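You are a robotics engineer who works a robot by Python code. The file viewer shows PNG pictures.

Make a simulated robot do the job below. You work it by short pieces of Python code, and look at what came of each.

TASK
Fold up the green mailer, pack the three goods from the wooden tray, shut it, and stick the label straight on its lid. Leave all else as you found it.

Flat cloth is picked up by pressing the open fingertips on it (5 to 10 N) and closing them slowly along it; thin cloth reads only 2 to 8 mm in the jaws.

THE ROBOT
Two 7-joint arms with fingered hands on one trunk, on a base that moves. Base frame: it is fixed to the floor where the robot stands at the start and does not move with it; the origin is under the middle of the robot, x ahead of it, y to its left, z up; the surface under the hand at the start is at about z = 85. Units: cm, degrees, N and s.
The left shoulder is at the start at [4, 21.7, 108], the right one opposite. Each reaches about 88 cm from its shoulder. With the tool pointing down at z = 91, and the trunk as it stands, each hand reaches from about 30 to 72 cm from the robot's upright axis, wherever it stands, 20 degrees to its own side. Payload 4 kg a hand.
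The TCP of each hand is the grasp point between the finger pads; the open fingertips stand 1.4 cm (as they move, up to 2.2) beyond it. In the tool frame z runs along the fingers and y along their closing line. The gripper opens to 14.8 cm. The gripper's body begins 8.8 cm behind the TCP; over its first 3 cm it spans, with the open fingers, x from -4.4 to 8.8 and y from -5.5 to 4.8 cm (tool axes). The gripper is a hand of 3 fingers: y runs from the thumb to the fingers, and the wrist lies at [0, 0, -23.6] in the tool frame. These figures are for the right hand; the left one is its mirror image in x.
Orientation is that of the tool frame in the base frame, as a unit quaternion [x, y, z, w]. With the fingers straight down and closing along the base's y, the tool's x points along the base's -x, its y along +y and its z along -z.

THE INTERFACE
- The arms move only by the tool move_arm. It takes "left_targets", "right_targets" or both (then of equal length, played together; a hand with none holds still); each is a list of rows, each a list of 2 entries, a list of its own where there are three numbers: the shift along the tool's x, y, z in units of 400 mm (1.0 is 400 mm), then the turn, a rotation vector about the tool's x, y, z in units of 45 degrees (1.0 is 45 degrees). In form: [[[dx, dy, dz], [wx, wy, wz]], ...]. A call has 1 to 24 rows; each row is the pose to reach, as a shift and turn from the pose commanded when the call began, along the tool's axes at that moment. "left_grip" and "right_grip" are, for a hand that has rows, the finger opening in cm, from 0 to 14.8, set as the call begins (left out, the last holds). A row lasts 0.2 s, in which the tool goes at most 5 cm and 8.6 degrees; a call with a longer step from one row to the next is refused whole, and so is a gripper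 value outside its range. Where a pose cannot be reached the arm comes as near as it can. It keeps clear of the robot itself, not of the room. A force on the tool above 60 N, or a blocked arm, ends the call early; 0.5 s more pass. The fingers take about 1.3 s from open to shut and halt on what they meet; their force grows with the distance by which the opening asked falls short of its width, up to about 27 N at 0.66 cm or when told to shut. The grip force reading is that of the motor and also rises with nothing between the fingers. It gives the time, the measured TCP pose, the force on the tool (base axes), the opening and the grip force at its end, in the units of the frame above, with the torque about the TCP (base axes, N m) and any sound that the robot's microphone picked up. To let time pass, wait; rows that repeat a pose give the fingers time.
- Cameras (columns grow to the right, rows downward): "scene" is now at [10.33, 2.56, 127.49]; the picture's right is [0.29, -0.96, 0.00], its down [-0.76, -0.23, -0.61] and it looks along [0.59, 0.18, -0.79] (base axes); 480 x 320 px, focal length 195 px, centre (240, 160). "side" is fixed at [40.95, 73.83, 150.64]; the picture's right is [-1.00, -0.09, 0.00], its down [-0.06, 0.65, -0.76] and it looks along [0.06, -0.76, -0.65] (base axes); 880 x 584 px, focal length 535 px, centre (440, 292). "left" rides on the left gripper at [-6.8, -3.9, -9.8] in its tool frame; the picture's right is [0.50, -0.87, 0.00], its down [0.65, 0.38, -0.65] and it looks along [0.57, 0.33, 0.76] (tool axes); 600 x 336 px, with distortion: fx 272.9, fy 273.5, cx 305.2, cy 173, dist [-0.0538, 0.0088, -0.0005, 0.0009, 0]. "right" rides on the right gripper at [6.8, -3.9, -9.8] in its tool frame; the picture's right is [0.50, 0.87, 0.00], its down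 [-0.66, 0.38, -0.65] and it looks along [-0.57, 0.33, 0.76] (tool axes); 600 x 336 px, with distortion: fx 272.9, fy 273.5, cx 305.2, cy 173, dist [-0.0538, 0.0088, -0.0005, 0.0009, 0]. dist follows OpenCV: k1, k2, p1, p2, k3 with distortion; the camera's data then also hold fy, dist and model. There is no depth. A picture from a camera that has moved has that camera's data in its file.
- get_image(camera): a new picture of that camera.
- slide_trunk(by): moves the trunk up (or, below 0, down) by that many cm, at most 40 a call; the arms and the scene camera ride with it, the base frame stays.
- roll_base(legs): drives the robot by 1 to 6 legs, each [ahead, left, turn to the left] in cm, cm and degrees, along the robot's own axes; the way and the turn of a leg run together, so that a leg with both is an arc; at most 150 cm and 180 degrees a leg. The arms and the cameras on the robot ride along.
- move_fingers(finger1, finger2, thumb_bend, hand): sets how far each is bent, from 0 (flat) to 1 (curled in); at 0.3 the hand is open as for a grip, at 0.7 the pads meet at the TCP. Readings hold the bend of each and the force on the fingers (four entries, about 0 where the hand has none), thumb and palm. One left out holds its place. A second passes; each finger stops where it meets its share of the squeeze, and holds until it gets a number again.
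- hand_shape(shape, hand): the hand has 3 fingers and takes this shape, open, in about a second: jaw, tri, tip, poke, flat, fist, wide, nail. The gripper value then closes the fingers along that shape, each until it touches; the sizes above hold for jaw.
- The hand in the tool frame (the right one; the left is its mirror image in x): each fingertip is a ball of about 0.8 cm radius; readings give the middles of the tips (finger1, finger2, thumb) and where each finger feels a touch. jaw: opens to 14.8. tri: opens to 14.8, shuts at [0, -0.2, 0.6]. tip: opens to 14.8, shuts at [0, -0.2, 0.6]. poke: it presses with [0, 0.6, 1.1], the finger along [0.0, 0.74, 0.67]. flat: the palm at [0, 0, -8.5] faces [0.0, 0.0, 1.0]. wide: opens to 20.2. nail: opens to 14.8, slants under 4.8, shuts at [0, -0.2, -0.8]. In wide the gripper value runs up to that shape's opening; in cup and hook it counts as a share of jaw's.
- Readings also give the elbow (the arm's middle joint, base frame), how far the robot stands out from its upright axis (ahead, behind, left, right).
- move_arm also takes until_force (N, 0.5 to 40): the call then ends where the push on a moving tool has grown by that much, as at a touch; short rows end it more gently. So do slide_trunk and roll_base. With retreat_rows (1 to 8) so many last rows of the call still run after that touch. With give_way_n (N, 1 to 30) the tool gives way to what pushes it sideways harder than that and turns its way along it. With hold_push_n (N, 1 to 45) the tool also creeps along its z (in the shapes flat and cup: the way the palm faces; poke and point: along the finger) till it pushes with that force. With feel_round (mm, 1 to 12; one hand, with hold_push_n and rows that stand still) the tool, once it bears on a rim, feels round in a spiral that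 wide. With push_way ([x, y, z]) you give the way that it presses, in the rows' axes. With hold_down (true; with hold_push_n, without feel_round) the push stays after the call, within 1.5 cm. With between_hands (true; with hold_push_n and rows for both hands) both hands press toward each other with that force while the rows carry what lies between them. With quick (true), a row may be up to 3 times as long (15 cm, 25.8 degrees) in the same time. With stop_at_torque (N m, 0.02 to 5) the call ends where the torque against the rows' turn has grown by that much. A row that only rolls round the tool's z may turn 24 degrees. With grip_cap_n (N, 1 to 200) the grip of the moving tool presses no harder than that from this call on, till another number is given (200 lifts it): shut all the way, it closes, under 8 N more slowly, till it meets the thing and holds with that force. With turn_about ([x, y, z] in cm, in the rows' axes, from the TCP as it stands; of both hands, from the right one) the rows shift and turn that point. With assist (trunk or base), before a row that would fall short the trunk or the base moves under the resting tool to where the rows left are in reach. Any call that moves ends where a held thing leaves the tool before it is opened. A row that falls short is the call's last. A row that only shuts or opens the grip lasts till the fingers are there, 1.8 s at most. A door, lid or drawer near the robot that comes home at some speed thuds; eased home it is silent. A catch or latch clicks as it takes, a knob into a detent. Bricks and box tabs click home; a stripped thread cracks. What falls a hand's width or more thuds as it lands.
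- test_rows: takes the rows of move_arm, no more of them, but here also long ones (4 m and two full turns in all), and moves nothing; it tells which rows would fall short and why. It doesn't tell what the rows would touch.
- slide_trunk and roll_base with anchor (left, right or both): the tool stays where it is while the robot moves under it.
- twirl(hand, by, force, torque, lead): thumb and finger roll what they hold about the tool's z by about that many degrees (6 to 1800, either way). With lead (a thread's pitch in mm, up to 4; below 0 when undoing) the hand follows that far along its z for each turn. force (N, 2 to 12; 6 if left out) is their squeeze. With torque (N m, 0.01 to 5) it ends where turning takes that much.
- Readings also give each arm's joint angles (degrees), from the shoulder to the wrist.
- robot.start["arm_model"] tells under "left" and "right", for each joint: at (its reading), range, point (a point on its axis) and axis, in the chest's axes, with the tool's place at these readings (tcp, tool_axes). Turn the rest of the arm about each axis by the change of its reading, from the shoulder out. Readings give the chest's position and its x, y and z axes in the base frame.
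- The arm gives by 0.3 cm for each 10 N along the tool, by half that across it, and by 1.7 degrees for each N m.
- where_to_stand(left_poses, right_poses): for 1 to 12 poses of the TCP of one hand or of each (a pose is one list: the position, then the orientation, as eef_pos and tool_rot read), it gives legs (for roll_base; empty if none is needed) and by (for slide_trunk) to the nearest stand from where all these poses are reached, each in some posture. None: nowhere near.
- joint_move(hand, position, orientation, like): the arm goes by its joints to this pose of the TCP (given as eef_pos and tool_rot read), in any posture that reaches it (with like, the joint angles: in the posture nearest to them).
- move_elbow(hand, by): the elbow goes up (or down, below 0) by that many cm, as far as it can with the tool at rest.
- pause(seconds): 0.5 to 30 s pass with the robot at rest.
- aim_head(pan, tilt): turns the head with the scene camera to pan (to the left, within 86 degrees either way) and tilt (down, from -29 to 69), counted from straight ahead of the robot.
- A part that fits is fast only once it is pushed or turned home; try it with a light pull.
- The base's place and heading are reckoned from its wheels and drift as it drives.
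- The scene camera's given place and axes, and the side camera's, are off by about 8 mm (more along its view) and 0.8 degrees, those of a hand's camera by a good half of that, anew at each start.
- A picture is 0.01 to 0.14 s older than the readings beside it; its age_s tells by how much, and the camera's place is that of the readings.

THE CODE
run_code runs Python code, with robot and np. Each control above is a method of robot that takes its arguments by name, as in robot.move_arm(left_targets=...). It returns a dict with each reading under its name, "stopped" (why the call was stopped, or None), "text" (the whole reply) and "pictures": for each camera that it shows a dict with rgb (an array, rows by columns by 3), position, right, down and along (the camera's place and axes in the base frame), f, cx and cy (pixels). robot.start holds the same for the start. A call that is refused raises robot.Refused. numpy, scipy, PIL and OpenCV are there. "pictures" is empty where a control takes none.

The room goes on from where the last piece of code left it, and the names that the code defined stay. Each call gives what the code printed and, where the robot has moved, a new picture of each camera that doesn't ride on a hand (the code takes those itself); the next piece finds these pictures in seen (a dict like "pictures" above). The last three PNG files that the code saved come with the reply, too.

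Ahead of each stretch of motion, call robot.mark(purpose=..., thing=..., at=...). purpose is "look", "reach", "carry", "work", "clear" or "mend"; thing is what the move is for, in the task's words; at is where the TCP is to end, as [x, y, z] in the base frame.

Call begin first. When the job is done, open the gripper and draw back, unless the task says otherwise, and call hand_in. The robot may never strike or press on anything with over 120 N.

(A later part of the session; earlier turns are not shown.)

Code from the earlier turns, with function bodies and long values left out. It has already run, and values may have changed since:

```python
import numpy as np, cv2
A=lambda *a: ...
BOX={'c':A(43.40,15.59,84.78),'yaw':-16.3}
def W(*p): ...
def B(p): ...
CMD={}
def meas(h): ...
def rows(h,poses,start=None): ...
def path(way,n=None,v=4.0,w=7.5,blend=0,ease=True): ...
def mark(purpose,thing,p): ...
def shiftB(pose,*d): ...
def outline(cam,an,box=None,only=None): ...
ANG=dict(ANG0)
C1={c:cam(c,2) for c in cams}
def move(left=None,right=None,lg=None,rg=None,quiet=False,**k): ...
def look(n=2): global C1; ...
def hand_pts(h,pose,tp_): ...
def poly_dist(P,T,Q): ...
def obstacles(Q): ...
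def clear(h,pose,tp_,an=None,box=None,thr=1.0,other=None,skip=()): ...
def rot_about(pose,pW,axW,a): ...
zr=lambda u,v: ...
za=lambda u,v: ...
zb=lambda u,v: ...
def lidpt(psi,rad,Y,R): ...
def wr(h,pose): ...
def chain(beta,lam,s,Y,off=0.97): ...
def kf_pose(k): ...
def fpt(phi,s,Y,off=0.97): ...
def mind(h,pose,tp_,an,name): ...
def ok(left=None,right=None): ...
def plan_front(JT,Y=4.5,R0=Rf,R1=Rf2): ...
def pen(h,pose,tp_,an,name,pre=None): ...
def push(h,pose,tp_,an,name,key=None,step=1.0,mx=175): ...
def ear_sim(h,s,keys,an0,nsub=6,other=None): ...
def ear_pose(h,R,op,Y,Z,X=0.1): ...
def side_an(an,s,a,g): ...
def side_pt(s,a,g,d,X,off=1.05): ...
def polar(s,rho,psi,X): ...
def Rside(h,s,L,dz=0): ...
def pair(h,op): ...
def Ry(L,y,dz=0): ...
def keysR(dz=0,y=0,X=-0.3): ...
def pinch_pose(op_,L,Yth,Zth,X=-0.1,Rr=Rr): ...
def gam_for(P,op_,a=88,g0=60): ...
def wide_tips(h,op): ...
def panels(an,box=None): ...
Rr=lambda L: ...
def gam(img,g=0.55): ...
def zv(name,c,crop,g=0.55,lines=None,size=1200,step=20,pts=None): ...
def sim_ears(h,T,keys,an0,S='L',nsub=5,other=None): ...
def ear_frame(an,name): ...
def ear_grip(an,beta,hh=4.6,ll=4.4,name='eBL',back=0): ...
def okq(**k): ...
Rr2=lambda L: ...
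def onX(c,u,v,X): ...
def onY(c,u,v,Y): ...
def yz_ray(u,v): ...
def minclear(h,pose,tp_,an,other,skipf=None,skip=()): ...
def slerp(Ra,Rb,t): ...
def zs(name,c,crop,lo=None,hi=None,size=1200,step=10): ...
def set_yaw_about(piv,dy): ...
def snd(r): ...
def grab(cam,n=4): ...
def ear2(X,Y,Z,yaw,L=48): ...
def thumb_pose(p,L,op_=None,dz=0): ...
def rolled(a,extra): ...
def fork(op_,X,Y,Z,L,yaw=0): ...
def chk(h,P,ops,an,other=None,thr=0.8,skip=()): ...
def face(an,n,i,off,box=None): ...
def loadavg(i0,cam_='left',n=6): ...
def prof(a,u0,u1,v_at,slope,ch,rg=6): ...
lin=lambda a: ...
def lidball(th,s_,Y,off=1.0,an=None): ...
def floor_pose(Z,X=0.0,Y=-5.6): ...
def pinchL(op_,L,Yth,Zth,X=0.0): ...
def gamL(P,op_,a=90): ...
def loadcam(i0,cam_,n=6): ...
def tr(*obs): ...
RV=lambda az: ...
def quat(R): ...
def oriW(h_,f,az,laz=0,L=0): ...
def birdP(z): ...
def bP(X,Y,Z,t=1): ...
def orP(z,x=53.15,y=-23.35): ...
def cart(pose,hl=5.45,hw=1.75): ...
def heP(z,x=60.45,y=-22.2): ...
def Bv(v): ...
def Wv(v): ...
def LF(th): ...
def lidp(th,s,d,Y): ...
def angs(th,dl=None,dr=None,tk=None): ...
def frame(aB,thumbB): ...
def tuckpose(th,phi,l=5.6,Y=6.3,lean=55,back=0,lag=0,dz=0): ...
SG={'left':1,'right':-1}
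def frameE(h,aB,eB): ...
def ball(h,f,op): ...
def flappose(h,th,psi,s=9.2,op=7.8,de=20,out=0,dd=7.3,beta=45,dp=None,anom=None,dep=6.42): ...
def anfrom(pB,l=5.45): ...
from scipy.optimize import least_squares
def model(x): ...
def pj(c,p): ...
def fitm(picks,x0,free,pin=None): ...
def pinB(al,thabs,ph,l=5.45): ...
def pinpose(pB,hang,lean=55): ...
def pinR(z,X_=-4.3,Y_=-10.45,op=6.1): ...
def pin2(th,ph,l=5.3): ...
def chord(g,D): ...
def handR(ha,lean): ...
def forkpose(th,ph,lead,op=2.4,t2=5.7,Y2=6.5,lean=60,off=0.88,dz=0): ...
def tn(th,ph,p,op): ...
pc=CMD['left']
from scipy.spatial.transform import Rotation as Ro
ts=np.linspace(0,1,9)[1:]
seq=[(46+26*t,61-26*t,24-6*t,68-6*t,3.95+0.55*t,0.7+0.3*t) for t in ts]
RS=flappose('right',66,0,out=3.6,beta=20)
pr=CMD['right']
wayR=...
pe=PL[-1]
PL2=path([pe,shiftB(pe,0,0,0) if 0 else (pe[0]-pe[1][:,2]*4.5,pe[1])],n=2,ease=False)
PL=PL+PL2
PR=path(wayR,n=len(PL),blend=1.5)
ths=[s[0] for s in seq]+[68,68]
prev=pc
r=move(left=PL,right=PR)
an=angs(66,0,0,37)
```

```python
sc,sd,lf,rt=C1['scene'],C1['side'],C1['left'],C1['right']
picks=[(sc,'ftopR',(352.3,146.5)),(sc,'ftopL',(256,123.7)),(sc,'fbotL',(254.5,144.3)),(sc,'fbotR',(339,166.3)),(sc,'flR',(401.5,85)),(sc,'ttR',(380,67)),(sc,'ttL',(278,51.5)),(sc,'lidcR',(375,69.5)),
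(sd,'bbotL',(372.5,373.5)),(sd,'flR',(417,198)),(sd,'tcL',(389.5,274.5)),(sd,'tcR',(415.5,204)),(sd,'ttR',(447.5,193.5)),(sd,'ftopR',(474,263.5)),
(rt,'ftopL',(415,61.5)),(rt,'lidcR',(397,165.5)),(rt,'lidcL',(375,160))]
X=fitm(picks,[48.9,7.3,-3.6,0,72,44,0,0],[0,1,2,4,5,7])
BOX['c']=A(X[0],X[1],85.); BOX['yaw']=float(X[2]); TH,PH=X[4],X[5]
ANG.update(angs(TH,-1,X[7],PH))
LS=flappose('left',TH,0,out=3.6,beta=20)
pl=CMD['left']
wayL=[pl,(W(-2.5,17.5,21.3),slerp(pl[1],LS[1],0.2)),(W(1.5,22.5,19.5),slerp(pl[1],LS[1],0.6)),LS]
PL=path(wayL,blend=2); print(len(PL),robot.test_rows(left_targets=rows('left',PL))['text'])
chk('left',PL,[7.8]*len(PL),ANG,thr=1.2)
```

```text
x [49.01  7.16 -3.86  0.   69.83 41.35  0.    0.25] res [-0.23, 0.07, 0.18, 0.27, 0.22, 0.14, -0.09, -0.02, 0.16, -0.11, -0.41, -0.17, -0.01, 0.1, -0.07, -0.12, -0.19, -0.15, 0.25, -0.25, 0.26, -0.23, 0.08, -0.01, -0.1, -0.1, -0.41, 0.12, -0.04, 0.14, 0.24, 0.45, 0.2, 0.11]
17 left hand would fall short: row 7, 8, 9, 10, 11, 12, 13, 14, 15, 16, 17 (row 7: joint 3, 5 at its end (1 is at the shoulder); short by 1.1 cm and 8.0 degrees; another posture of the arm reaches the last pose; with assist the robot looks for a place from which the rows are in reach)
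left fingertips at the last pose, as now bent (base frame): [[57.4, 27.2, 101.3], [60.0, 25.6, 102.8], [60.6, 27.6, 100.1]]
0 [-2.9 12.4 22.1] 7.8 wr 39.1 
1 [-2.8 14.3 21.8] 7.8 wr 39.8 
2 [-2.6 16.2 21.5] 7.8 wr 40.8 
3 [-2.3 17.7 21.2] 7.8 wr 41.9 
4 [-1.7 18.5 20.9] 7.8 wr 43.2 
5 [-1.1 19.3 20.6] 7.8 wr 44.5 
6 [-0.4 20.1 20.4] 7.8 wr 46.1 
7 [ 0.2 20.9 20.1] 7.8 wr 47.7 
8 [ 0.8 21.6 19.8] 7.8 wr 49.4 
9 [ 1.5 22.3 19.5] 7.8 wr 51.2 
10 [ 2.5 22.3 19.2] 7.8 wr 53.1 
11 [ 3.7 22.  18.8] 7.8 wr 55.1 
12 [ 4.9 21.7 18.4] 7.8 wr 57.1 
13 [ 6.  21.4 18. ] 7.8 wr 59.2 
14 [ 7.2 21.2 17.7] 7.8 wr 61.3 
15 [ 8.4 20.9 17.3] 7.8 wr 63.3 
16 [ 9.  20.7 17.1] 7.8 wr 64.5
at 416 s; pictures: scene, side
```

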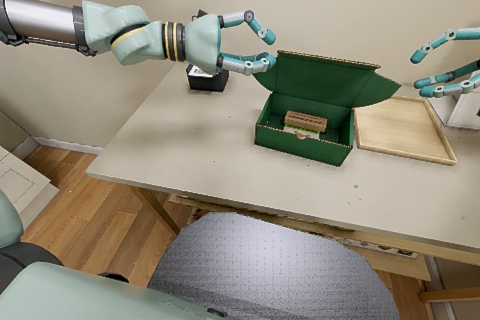

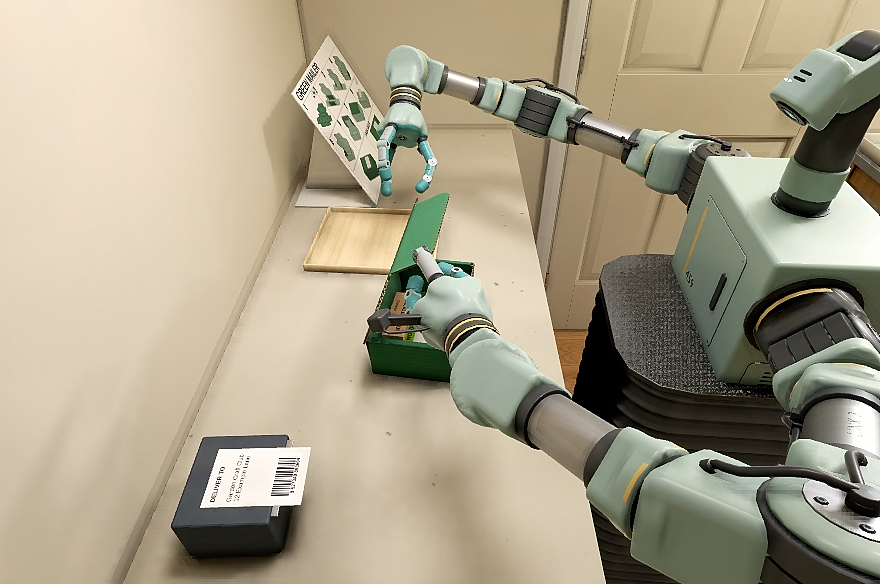

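```python
am=robot.start['arm_model']['left']; print(am.keys() if isinstance(am,dict) else am)
print(am)
```

```text
dict_keys(['at', 'range', 'point', 'axis', 'slides', 'tcp', 'tool_axes'])
{'at': [113.03, 67.97, -81.25, 114.44, -129.42, 148.9, -99.35], 'range': [[-66.0, 170.0], [-23.0, 147.0], [-147.0, 147.0], [2.0, 144.0], [-164.0, 164.0], [-164.0, 164.0], [-172.0, 172.0]], 'point': [[3.56, 14.45, 0.12], [3.56, 21.47, 0.13], [7.34, 31.62, 1.78], [18.5, 54.2, 7.11], [25.47, 49.86, 11.65], [36.22, 36.23, 19.09], [36.26, 36.24, 13.59]], 'axis': [[0.0, -1.0, -0.0018], [-0.3949, -0.0016, 0.9187], [-0.3445, -0.9268, -0.1497], [0.5199, -0.0556, -0.8524], [-0.5691, 0.7217, -0.3942], [-0.1443, 0.8531, 0.5014], [-0.0073, -0.0026, 1.0]], 'slides': [False, False, False, False, False, False, False], 'tcp': [36.39, 36.29, -4.48], 'tool_axes': [[-1.0, 0.0, -0.0073], [0.0, 1.0, 0.0026], [0.0073, 0.0026, -1.0]]}
at 416 s; pictures: none, as the robot has not moved
```

```python
def FK(h,q,r_):
    am=robot.start['arm_model'][h]; T=np.eye(4); pts=[]
    for a0,p,ax,qi in zip(am['at'],am['point'],am['axis'],q):
        ax=A(*ax); ax/=np.linalg.norm(ax); p=A(*p); pts.append((T@np.r_[p,1])[:3])
        R=Ro.from_rotvec(ax*np.radians(qi-a0)).as_matrix(); M=np.eye(4); M[:3,:3]=R; M[:3,3]=p-R@p; T=T@M
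    Rc=np.array(r_['chest axes']).T if 'chest axes' in r_ else np.array(r_['chest_axes']).T
    pc=A(*(r_['chest position'] if 'chest position' in r_ else r_['chest_position']))
    return pc+Rc@(T@np.r_[am['tcp'],1])[:3], Rc@T[:3,:3]@np.array(am['tool_axes']).T, [pc+Rc@p for p in pts]
print([k for k in r.keys()])
qk=[k for k in r if 'left_joint' in k][0]; q0=A(*r[qk])
p,R,pts=FK('left',q0,r); print(p,meas('left')[0],np.degrees(Ro.from_matrix(R.T@meas('left')[1]).magnitude()),pts[3])
LS=flappose('left',TH,0,out=3.6,beta=40); print(wr('left',LS),B(LS[0]))
def IK(h,pose,q_like,r_,w=0.01):
    rg=np.array(robot.start['arm_model'][h]['range'])
    def f(q):
        p,R,_=FK(h,q,r_); return np.r_[p-pose[0],np.degrees(Ro.from_matrix(R.T@pose[1]).as_rotvec())*0.4,(q-q_like)*w]
    s=least_squares(f,np.clip(q_like,rg[:,0]+1,rg[:,1]-1),bounds=(rg[:,0],rg[:,1])); return s.x,np.abs(s.fun[:6]).max()
q1,e=IK('left',LS,A(105,30,-80,55,-90,110,-40),r); print(q1.round(1),e)
out=(W(-2.5,18.5,21.5),CMD['left'][1]); qa,e=IK('left',out,q0,r); print(qa.round(1),e)
for t in np.linspace(0,1,9):
    p,R,_=FK('left',qa+(q1-qa)*t,r); print(round(t,2),B(p).round(1),Bv(-R[:,2]).round(2))
```

```text
['stopped', 'text', 't', 'left_eef_pos', 'left_tool_rot', 'left_ft_force', 'left_moment', 'left_opening', 'left_gripper_force', 'left_shape', 'left_bend', 'left_finger forces', 'left_fingertips', 'left_joint angles', 'left_elbow', 'right_eef_pos', 'right_tool_rot', 'right_ft_force', 'right_moment', 'right_opening', 'right_gripper_force', 'right_shape', 'right_bend', 'right_finger forces', 'right_fingertips', 'right_joint angles', 'right_elbow', "left joints allow a turn about the tool's z of", "right joints allow a turn about the tool's z of", 'trunk travel left (down, up)', 'robot x, y, heading', 'stands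 out', 'chest position', 'chest axes', 'head pan, tilt', 'pictures']
[ 46.48  18.49 107.43] [ 46.82  18.62 107.13] 0.3076292480146343 [ 19.11  59.28 119.56]
62.35329781698518 [ 8.86 21.02 17.62]
[ 95.   33.7 -77.9  42.5 -77.9 111.3  25.3] 0.026165744188486398
[ 137.1   59.4 -147.   111.8 -135.9  -34.9   89.5] 0.017161852642585827
0.0 [-2.5 18.5 21.5] [-0.45  0.88  0.15]
0.12 [ 7.5 22.8 24.1] [-0.71  0.69  0.15]
0.25 [14.7 27.9 25.4] [-0.87  0.45  0.19]
0.38 [18.9 32.3 24.8] [-0.92  0.24  0.3 ]
0.5 [20.4 34.8 22.2] [-0.87  0.13  0.48]
0.62 [19.6 34.3 18.6] [-0.73  0.16  0.66]
0.75 [16.9 30.9 15.6] [-0.53  0.32  0.79]
0.88 [13.1 25.7 15. ] [-0.28  0.58  0.76]
1.0 [ 8.9 21.  17.6] [-0.04  0.84  0.54]
at 416 s; pictures: none, as the robot has not moved
```

```python
def realign(R,aB):
    z=-Wv(aB); z/=np.linalg.norm(z); v=np.cross(R[:,2],z); s=np.linalg.norm(v)
    return Ro.from_rotvec(v/s*np.arctan2(s,R[:,2]@z)).as_matrix()@R
pl=CMD['left']; good=[]
for a1,a2 in [((-0.72,0.62,0.3),(-0.55,0.55,0.62)),((-0.8,0.55,0.25),(-0.6,0.5,0.62)),((-0.65,0.68,0.35),(-0.45,0.62,0.64)),((-0.85,0.45,0.3),(-0.65,0.4,0.65)),((-0.6,0.72,0.35),(-0.4,0.72,0.57))]:
    way=[pl,(W(-1.8,17.5,21.5),realign(slerp(pl[1],LS[1],0.15),a1)),(W(2.5,22.5,19.5),realign(slerp(pl[1],LS[1],0.5),a2)),LS]
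    PL=path(way,blend=2,w=8.2)
    t=robot.test_rows(left_targets=rows('left',PL))['text'].split('\n')[0] if len(PL)<=24 else 'too long'
    print(a1,a2,len(PL),t[:170]); good.append(PL)
```

```text
(-0.72, 0.62, 0.3) (-0.55, 0.55, 0.62) 17 every row is in reach
(-0.8, 0.55, 0.25) (-0.6, 0.5, 0.62) 18 every row is in reach
(-0.65, 0.68, 0.35) (-0.45, 0.62, 0.64) 16 left hand would fall short: row 4, 5, 6, 7, 8, 9, 10, 11, 12, 13, 14, 15, 16 (row 4: joint 3 at its end (1 is at the shoulder); short by 1.4 cm and 6.0 degrees; another p
(-0.85, 0.45, 0.3) (-0.65, 0.4, 0.65) 18 every row is in reach
(-0.6, 0.72, 0.35) (-0.4, 0.72, 0.57) 16 left hand would fall short: row 4, 5, 6, 7, 8, 9, 10, 11, 12, 13, 14, 15, 16 (row 4: joint 3, 5 at its end (1 is at the shoulder); short by 0.9 cm and 4.0 degrees; anothe
at 416 s; pictures: scene, side
```

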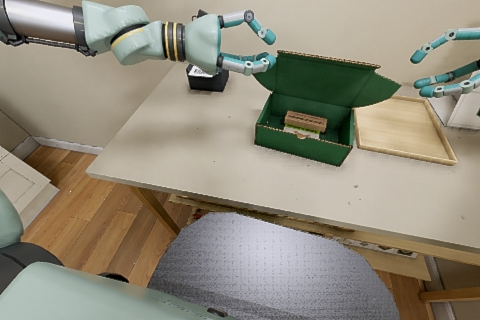

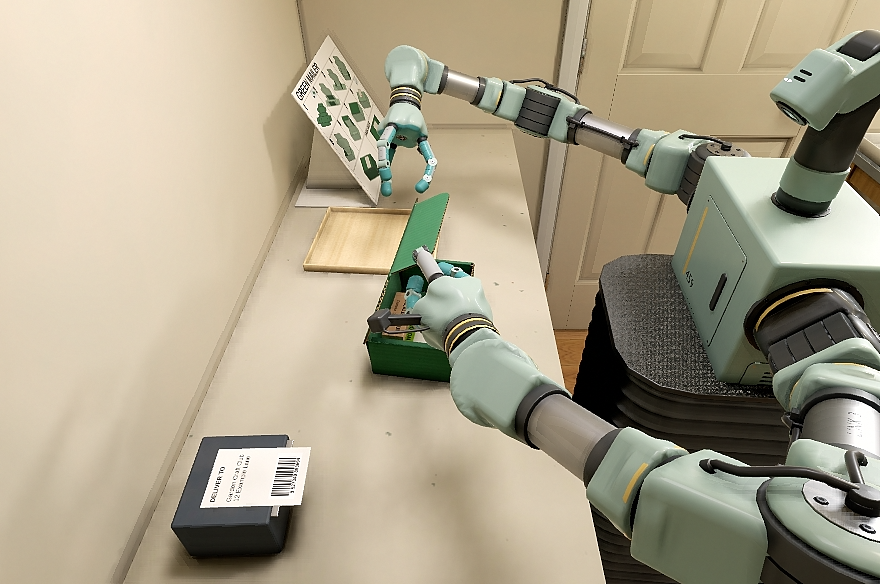

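```python
PL=good[1]
chk('left',PL,[4.5,6.5]+[7.8]*(len(PL)-2),ANG,thr=1.5)
RS=flappose('right',TH,0,out=3.6,beta=40)
PR=path([CMD['right'],RS],n=len(PL))
print(ok(PL,PR),wr('right',RS),clear('right',RS,wide_tips('right',7.8),ANG,thr=1.5))
```

```text
0 [-2.8 12.2 22.2] 4.5 wr 37.7 
1 [-2.5 13.7 22. ] 6.5 wr 35.8 
2 [-2.3 15.1 21.8] 7.8 wr 34.1 
3 [-2.  16.6 21.6] 7.8 wr 32.6 
4 [-1.4 18.  21.3] 7.8 wr 32.7 
5 [-0.5 19.  20.9] 7.8 wr 34.6 
6 [ 0.4 20.  20.5] 7.8 wr 36.8 
7 [ 1.3 21.1 20.1] 7.8 wr 39.2 
8 [ 2.1 22.  19.7] 7.8 wr 41.8 
9 [ 3.  22.4 19.4] 7.8 wr 44.5 
10 [ 3.8 22.2 19.1] 7.8 wr 47.0 
11 [ 4.5 22.  18.9] 7.8 wr 49.6 
12 [ 5.3 21.8 18.7] 7.8 wr 52.1 
13 [ 6.1 21.7 18.4] 7.8 wr 54.5 
14 [ 6.9 21.5 18.2] 7.8 wr 56.9 
15 [ 7.7 21.3 18. ] 7.8 wr 59.1 
16 [ 8.4 21.1 17.7] 7.8 wr 61.2 
17 [ 8.9 21.  17.6] 7.8 wr 62.4 
OK 58.932894782513884
at 416 s; pictures: scene, side
```

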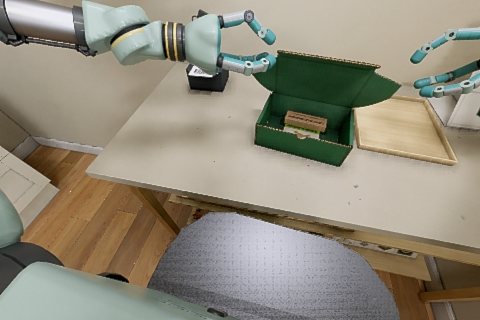

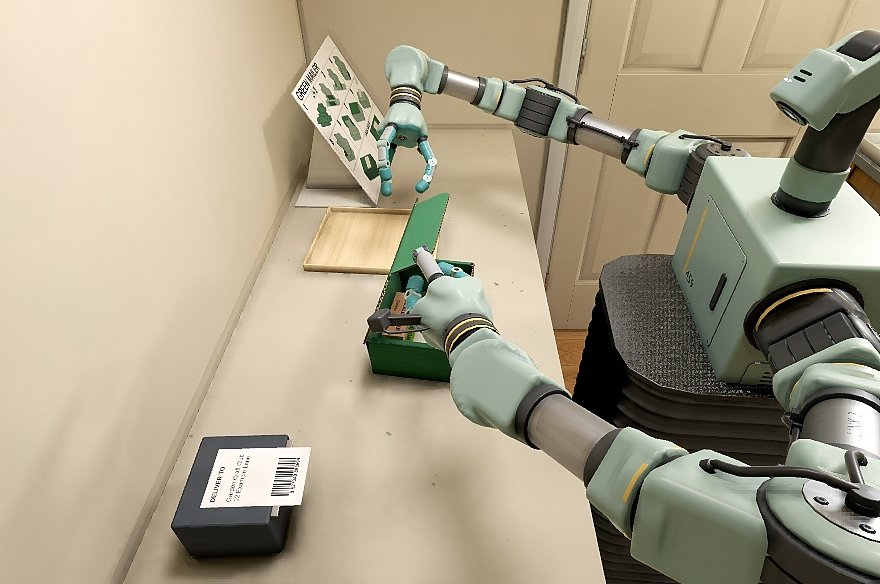

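```python
c0=clear('left',CMD['left'],wide_tips('left',7.8),ANG,thr=1.0); print('start',c0)
mark('reach','dust flaps of the mailer',LS[0])
r=move(left=PL,right=PR,lg=7.8,rg=7.8)
look(3)
zv('/tmp/a_left.png',C1['left'],(100,0,400,200),0.6,step=20,lines=outline(C1['left'],ANG,only=['lid','tuck','dL','dR','F']))
zv('/tmp/a_right.png',C1['right'],(220,0,520,200),0.6,step=20,lines=outline(C1['right'],ANG,only=['lid','tuck','dL','dR','F']))
zv('/tmp/a_scene.png',C1['scene'],(210,30,440,180),0.7,step=10,lines=outline(C1['scene'],ANG))
```

```text
start 
t 421.5 stopped: None
  left tcpB [ 8.8  20.91 17.24] F_B [-0.11  0.09  0.8 ] open 7.76 gf 0.1 ff [0.0, 0.0, 0.0, 0.0, 0.1, 0.1] q [102.8, 35.1, -100.5, 45.5, -56.0, 103.2, 23.8]
     tipsB [[4.21, 20.77, 16.04], [10.3, 17.93, 20.7], [11.93, 22.51, 14.0]]
  right tcpB [  8.9  -20.99  17.72] F_B [-0.14  0.59 -0.7 ] open 7.73 gf 0.0 ff [0.1, 0.0, 0.0, 0.0, 0.0, 0.1] q [88.0, 46.0, -62.6, 62.1, -85.0, 105.0, 42.2]
     tipsB [[4.42, -20.9, 16.44], [10.38, -18.1, 21.2], [12.06, -22.53, 14.5]]
  + left joints allow a turn about the tool's z of : [200.0, -160.0]
  + right joints allow a turn about the tool's z of : [130.0, -210.0]
   left err [-0.06 -0.11 -0.38] 0.7 elbow [31.47, 49.23, 112.06]
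   right err [0.04 0.03 0.1 ] 0.4 elbow [27.39, -36.9, 106.19]
at 422 s; pictures: scene, side, a_left.png, a_right.png, a_scene.png
```

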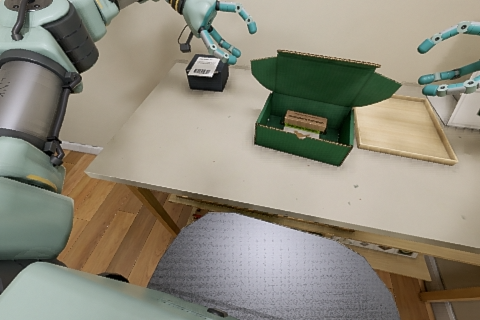

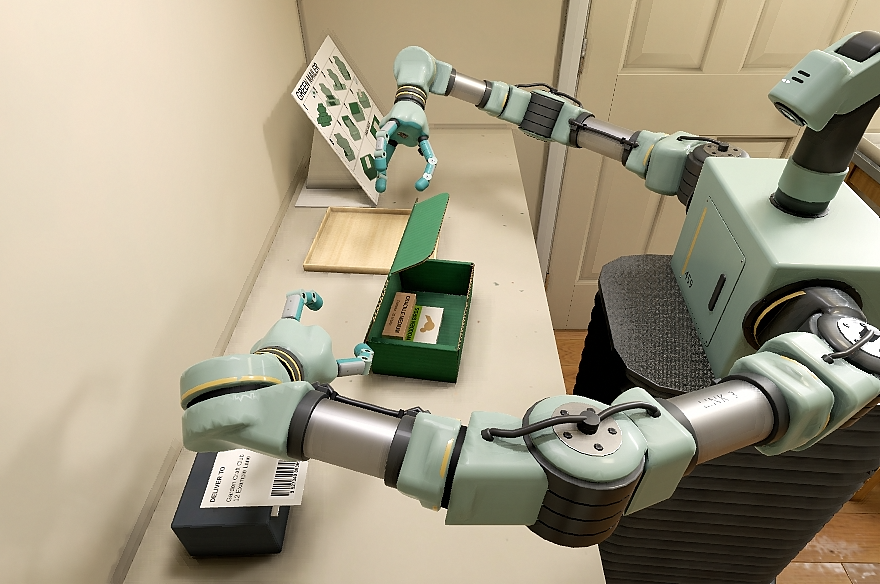

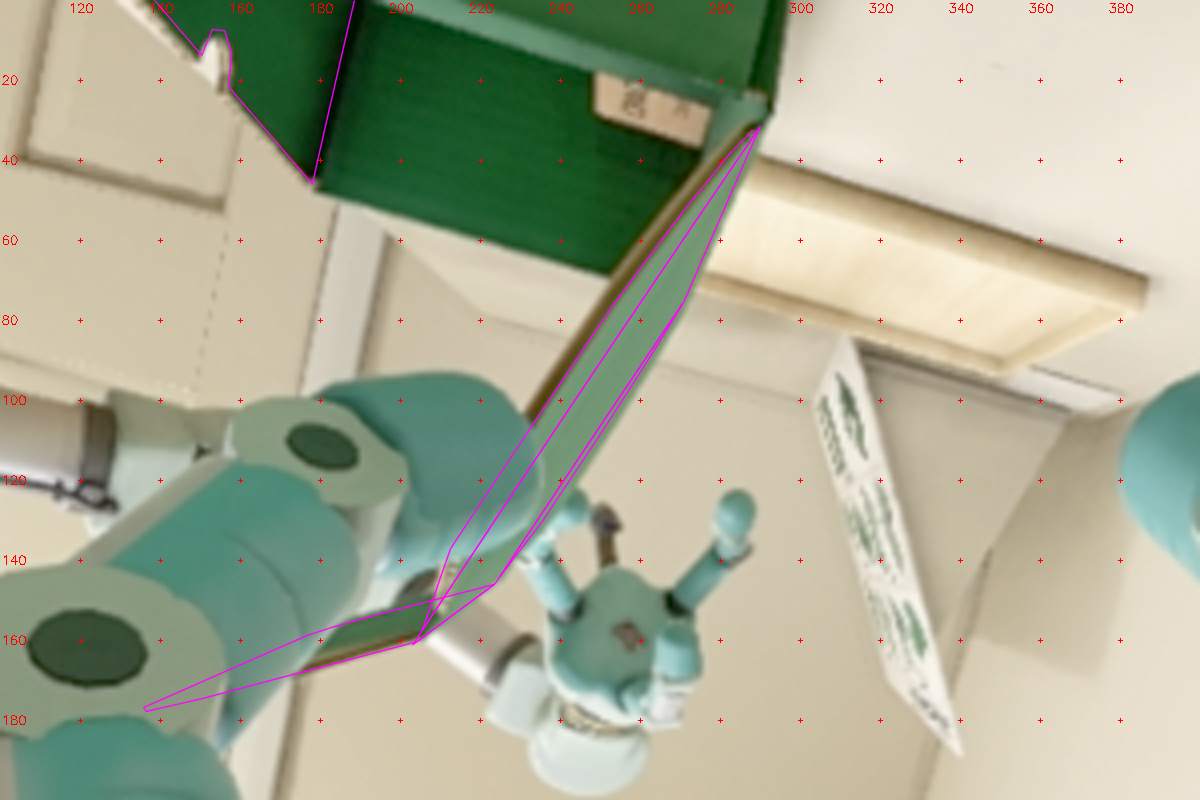

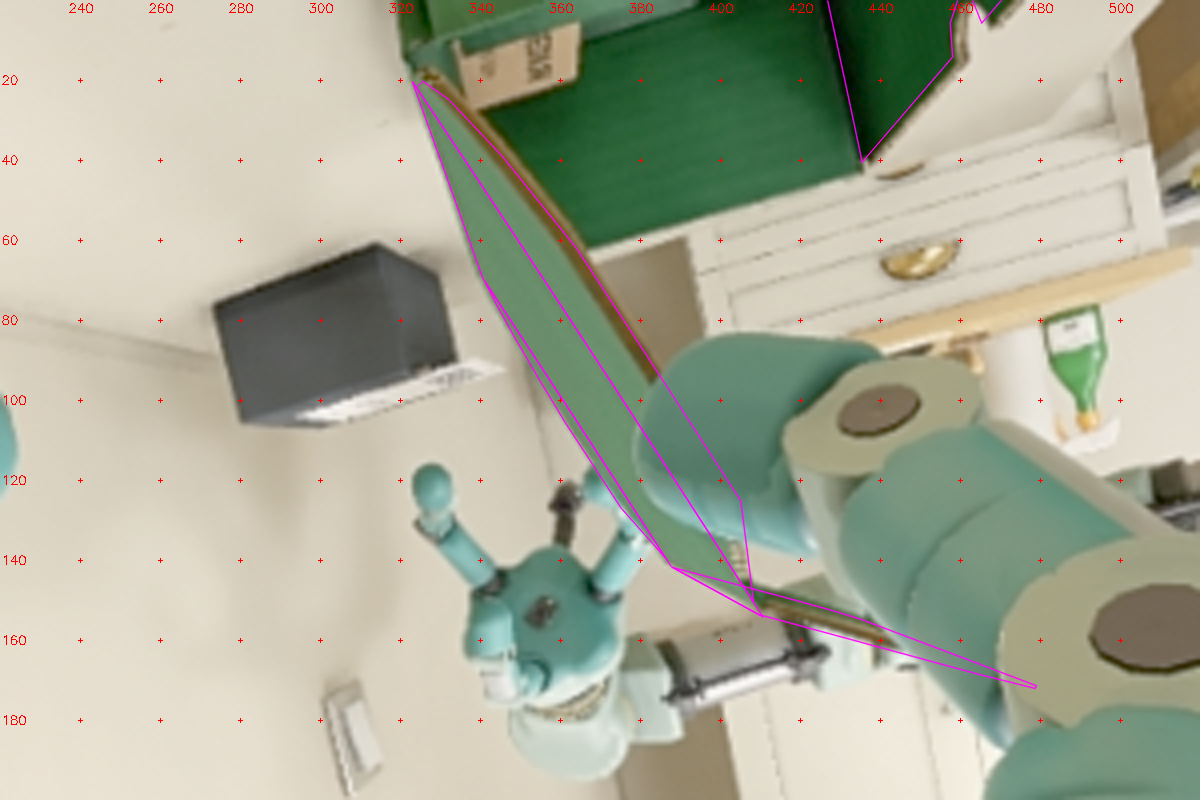

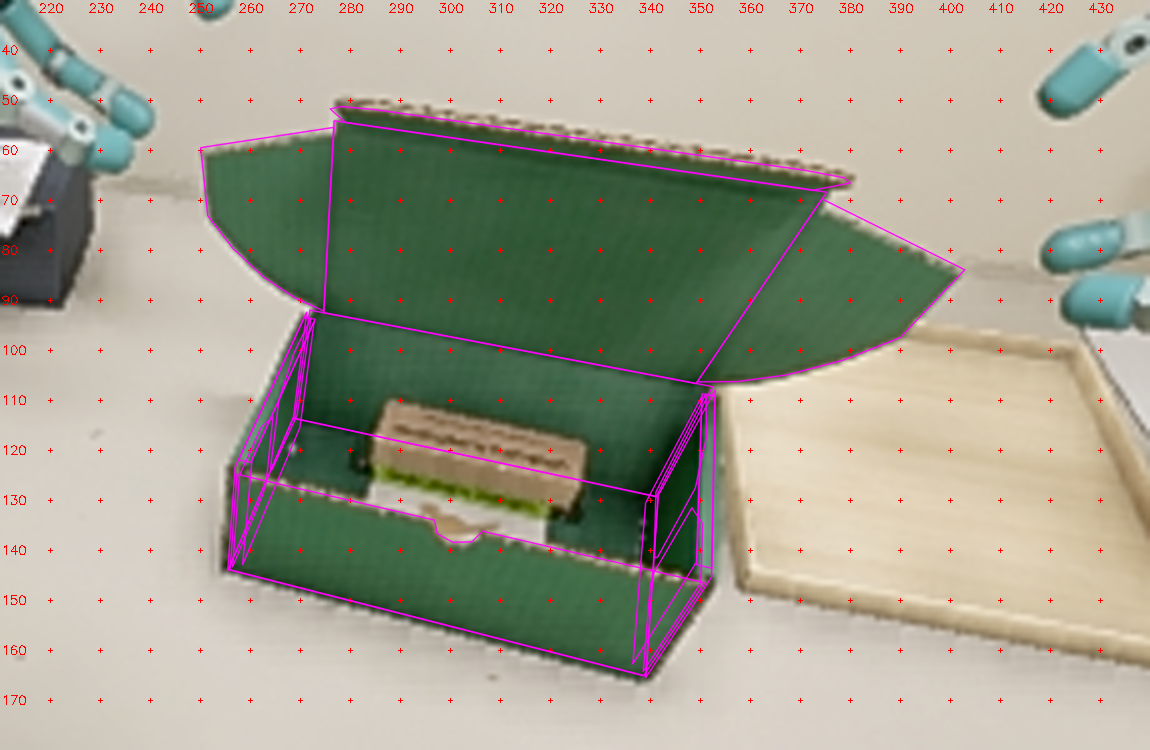

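```python
ANG['dL']=0.;ANG['dR']=0.
def lidc(pW,th):
    H,es,ed=LF(th); v=B(pW)-H; return A(v@es,v@ed,v[1])
def balls(h,r_):
    m=meas(h); return [m[0]+m[1]@(A(*t)+A(0,0,0.27)) for t in r_[h+'_fingertips']]
ERR={h:meas(h)[0]-CMD[h][0] for h in SG}
def comp(h,p,k=1): return (p[0]-k*ERR[h],p[1])
PL=[comp('left',flappose('left',TH,0,out=o,beta=40,de=22),0.7) for o in (2.4,1.2,0.5)]
PR=[comp('right',flappose('right',TH,0,out=o,beta=40,de=22),0.7) for o in (2.4,1.2,0.5)]
r=move(left=PL,right=PR)
for h in SG: print(h,[lidc(b,TH).round(2) for b in balls(h,r)])
look(2)
zv('/tmp/a_left.png',C1['left'],(100,0,400,200),0.6,step=20,lines=outline(C1['left'],ANG,only=['lid','tuck','dL','dR','F']))
zv('/tmp/a_right.png',C1['right'],(220,0,520,200),0.6,step=20,lines=outline(C1['right'],ANG,only=['lid','tuck','dL','dR','F']))
zv('/tmp/a_side.png',C1['side'],(335,170,505,390),0.6,step=10)
```

```text
t 423.3 stopped: None
  left tcpB [ 8.86 18.04 17.56] F_B [-0.54  0.56  0.2 ] open 7.76 gf 0.0 ff [0.0, 0.0, 0.0, 0.0, 0.1, 0.1] q [103.0, 34.2, -99.1, 49.9, -55.0, 97.8, 29.0]
     tipsB [[4.28, 17.95, 16.31], [10.3, 15.03, 21.02], [12.03, 19.62, 14.35]]
  right tcpB [  8.94 -18.01  17.67] F_B [0.68 0.35 0.5 ] open 7.73 gf 0.0 ff [0.0, 0.0, 0.1, 0.0, 0.0, 0.1] q [87.0, 44.2, -61.5, 65.6, -84.9, 100.8, 47.7]
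     tipsB [[4.46, -17.91, 16.4], [10.43, -15.13, 21.16], [12.09, -19.55, 14.44]]
  + left joints allow a turn about the tool's z of : [200.0, -160.0]
  + right joints allow a turn about the tool's z of : [120.0, -210.0]
   left err [-0.02  0.13 -0.07] 0.4 elbow [31.84, 48.6, 112.71]
   right err [ 0.08 -0.08  0.12] 0.3 elbow [28.22, -35.99, 105.94]
left [array([ 9.14, -0.26, 17.72]), array([11.48, -7.53, 14.8 ]), array([ 4.62, -6.86, 19.39])]
right [array([  9.16,  -0.46, -17.68]), array([ 11.56,  -7.7 , -14.91]), array([  4.69,  -6.95, -19.33])]
at 423 s; pictures: scene, side, a_left.png, a_right.png, a_side.png
```

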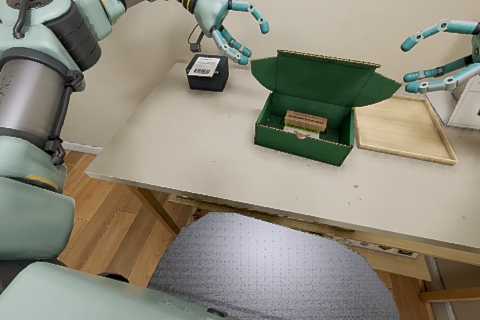

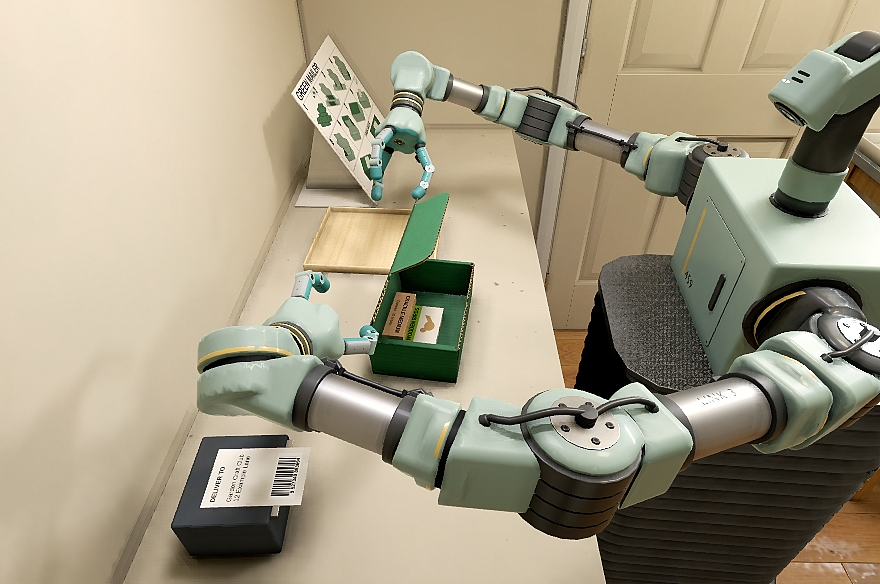

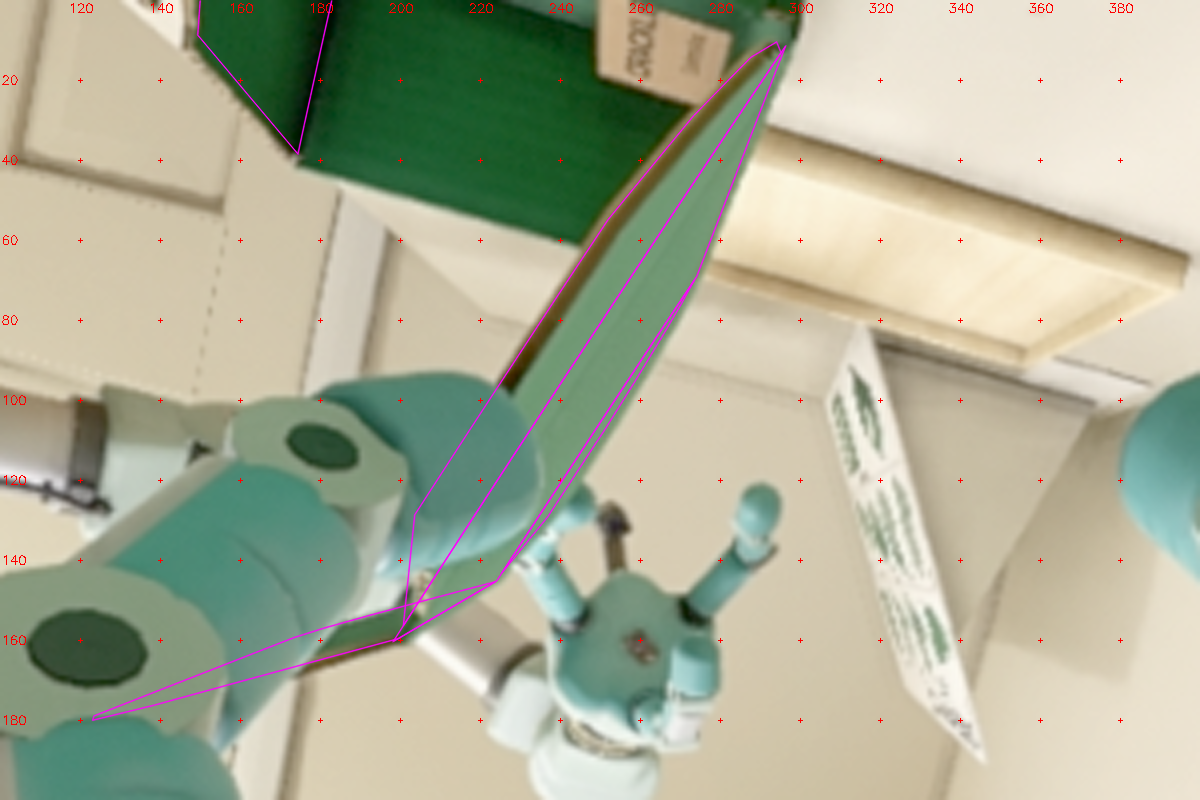

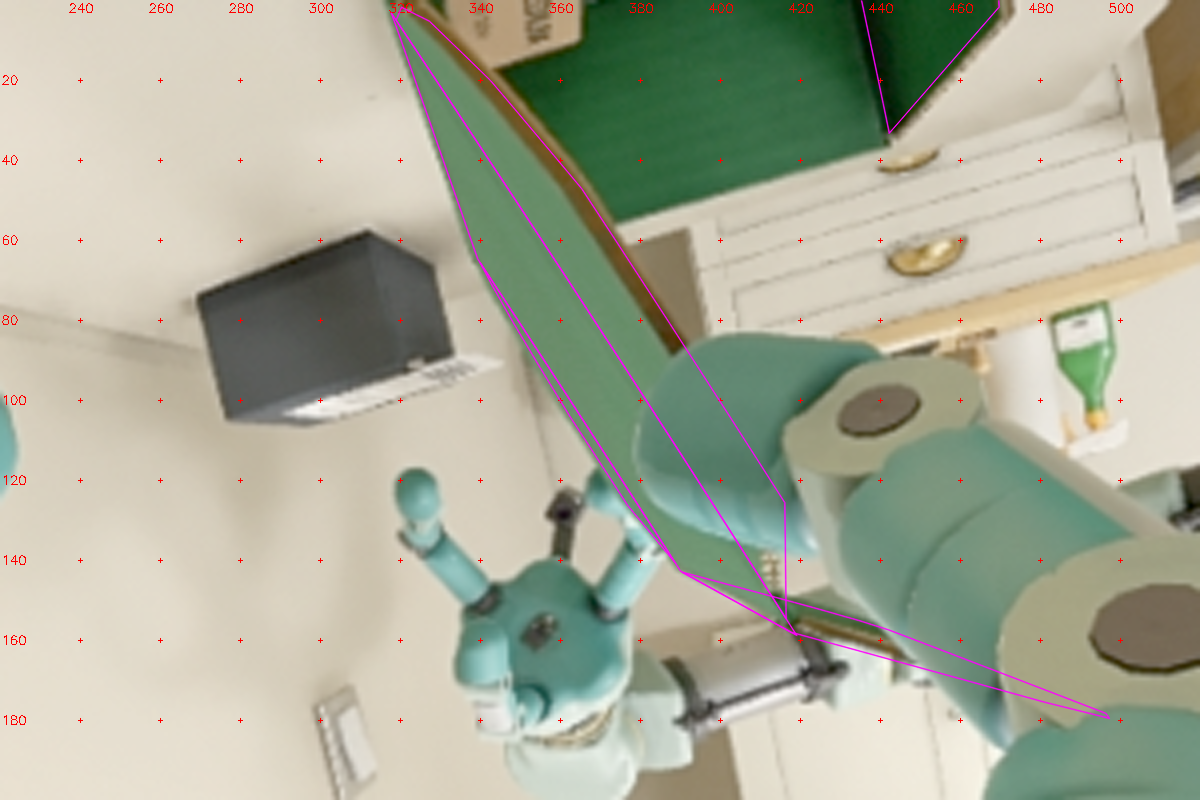

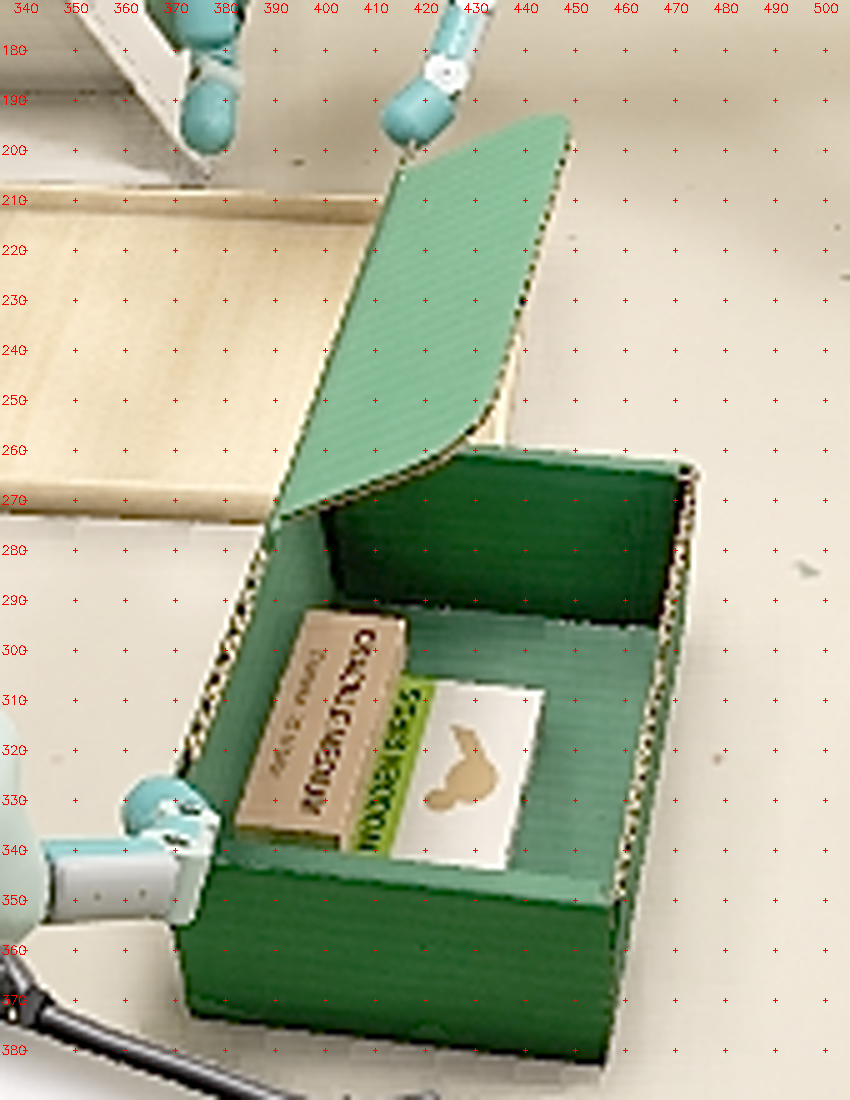

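```python
def dshift(h,p,ds=0,dd=0,du=0,th=None):
    H,es,ed=LF(TH if th is None else th); return (p[0]+Wv(es*ds+ed*dd+A(0,SG[h]*du,0)),p[1])
P0={h:CMD[h] for h in SG}; d0={'left':-0.28,'right':-0.1}
dus=(-0.3,-0.55,-0.75,-0.95,-1.15,-1.35)
mark('work','dust flaps of the mailer',flappose('left',TH,95,beta=40)[0])
r=move(left=[dshift('left',P0['left'],0,d0['left'],du) for du in dus],right=[dshift('right',P0['right'],0,d0['right'],du) for du in dus],until_force=2.5)
for h in SG: print(h,[lidc(b,TH).round(2) for b in balls(h,r)])
for h in SG:
    t=r[h+'_touch'][0] if h+'_touch' in r else None
    if t is not None: m=meas(h); print(h,'touch',lidc(m[0]+m[1]@A(*t),TH).round(2))
look(2)
zv('/tmp/a_side.png',C1['side'],(335,170,505,390),0.6,step=10,lines=outline(C1['side'],ANG,only=['lid','tuck','dL','dR','F']))
```

```text
t 425.2 stopped: None
  left tcpB [ 9.13 16.65 17.65] F_B [ 0.52 -0.27  0.9 ] open 7.76 gf 0.1 ff [0.4, 0.1, 0.0, 0.0, 0.1, 0.1] q [102.5, 33.4, -99.4, 50.9, -53.8, 95.2, 30.3]
     tipsB [[4.55, 16.57, 16.4], [10.56, 13.64, 21.11], [12.3, 18.23, 14.44]]
  right tcpB [  9.04 -16.75  17.62] F_B [-0.8  -0.05 -0.4 ] open 7.73 gf 0.0 ff [0.1, 0.1, 0.1, 0.0, 0.0, 0.0] q [85.7, 43.5, -61.1, 67.1, -84.8, 98.5, 49.6]
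     tipsB [[4.55, -16.65, 16.35], [10.52, -13.87, 21.11], [12.19, -18.29, 14.39]]
  + left joints allow a turn about the tool's z of : [200.0, -160.0]
  + right joints allow a turn about the tool's z of : [120.0, -220.0]
   left err [-0.02  0.1  -0.07] 0.4 elbow [31.85, 48.4, 113.1]
   right err [ 0.08 -0.17  0.03] 0.3 elbow [28.82, -35.77, 106.06]
left [array([ 9.13, -0.53, 16.34]), array([11.48, -7.8 , 13.41]), array([ 4.62, -7.14, 18.  ])]
right [array([  9.08,  -0.53, -16.43]), array([ 11.48,  -7.77, -13.65]), array([  4.61,  -7.02, -18.07])]
at 425 s; pictures: scene, side, a_side.png
```

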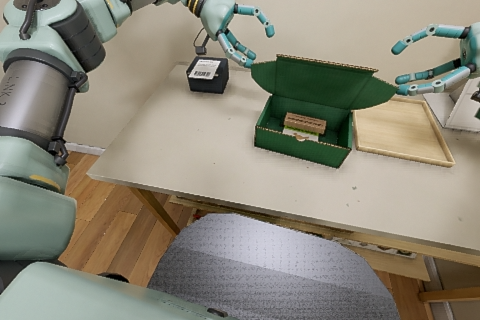

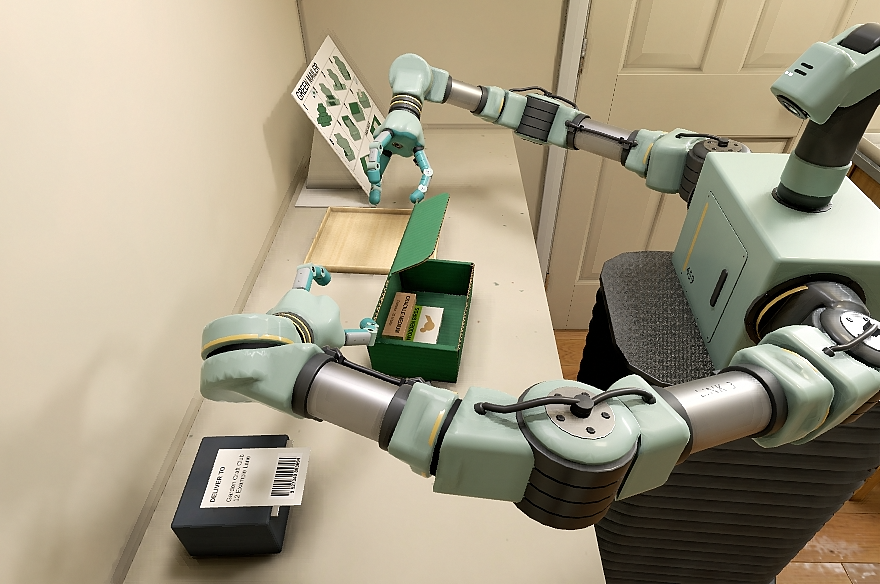

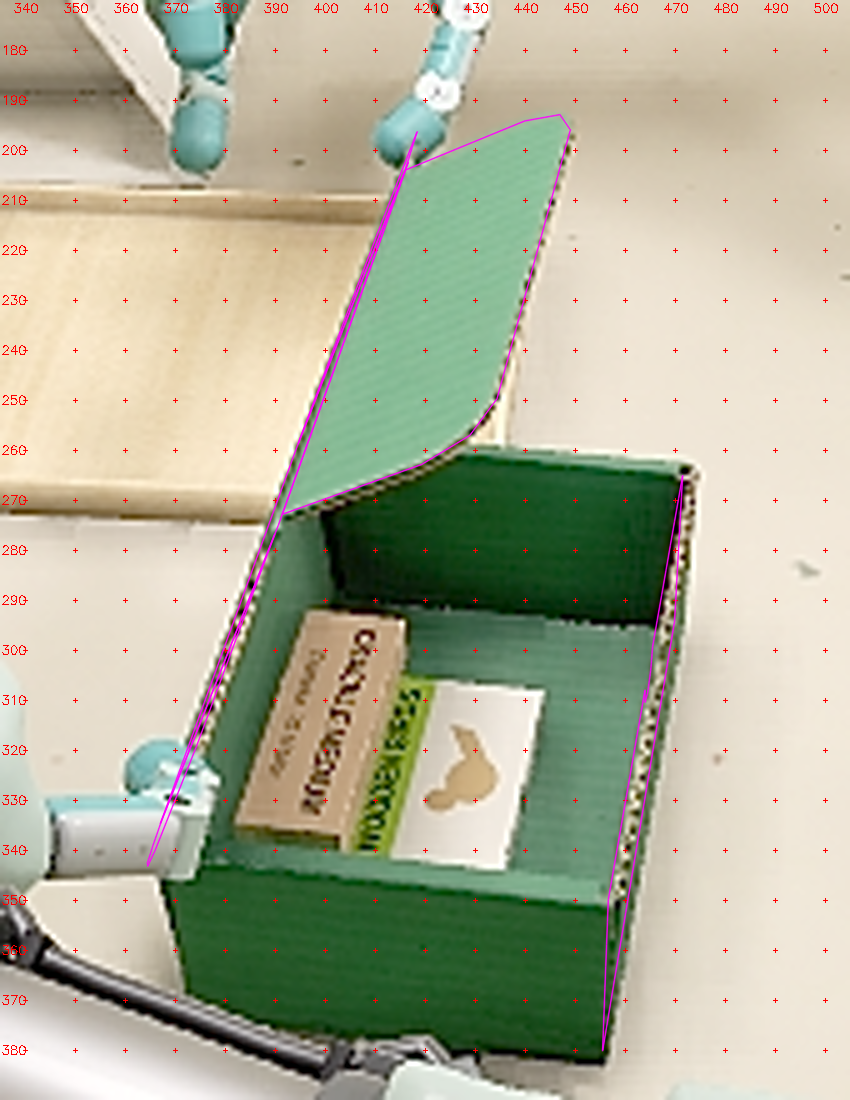

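```python
look(3)
def circ(c,p,R=0.8):
    d=p-A(*c['position']); d/=np.linalg.norm(d); a=np.cross(d,A(0,0,1)); a/=np.linalg.norm(a); b=np.cross(d,a)
    return np.array([pj(c,p+R*(a*np.cos(t)+b*np.sin(t))) for t in np.linspace(0,2*np.pi,25)])
L_=outline(C1['left'],ANG,only=['dL']); print(type(L_),np.shape(L_[0]))
zv('/tmp/a_left.png',C1['left'],(160,20,300,170),0.6,step=20,lines=L_+[circ(C1['left'],balls('left',r)[0])])
zv('/tmp/a_right.png',C1['right'],(330,20,470,170),0.6,step=20,lines=outline(C1['right'],ANG,only=['dR'])+[circ(C1['right'],balls('right',r)[0])])
zv('/tmp/a_scene.png',C1['scene'],(225,40,425,120),0.7,step=10,lines=outline(C1['scene'],ANG,only=['dL','dR'])+[circ(C1['scene'],balls(h,r)[0]) for h in SG])
```

```text
<class 'list'> (56, 2)
at 425 s; pictures: a_left.png, a_right.png, a_scene.png
```

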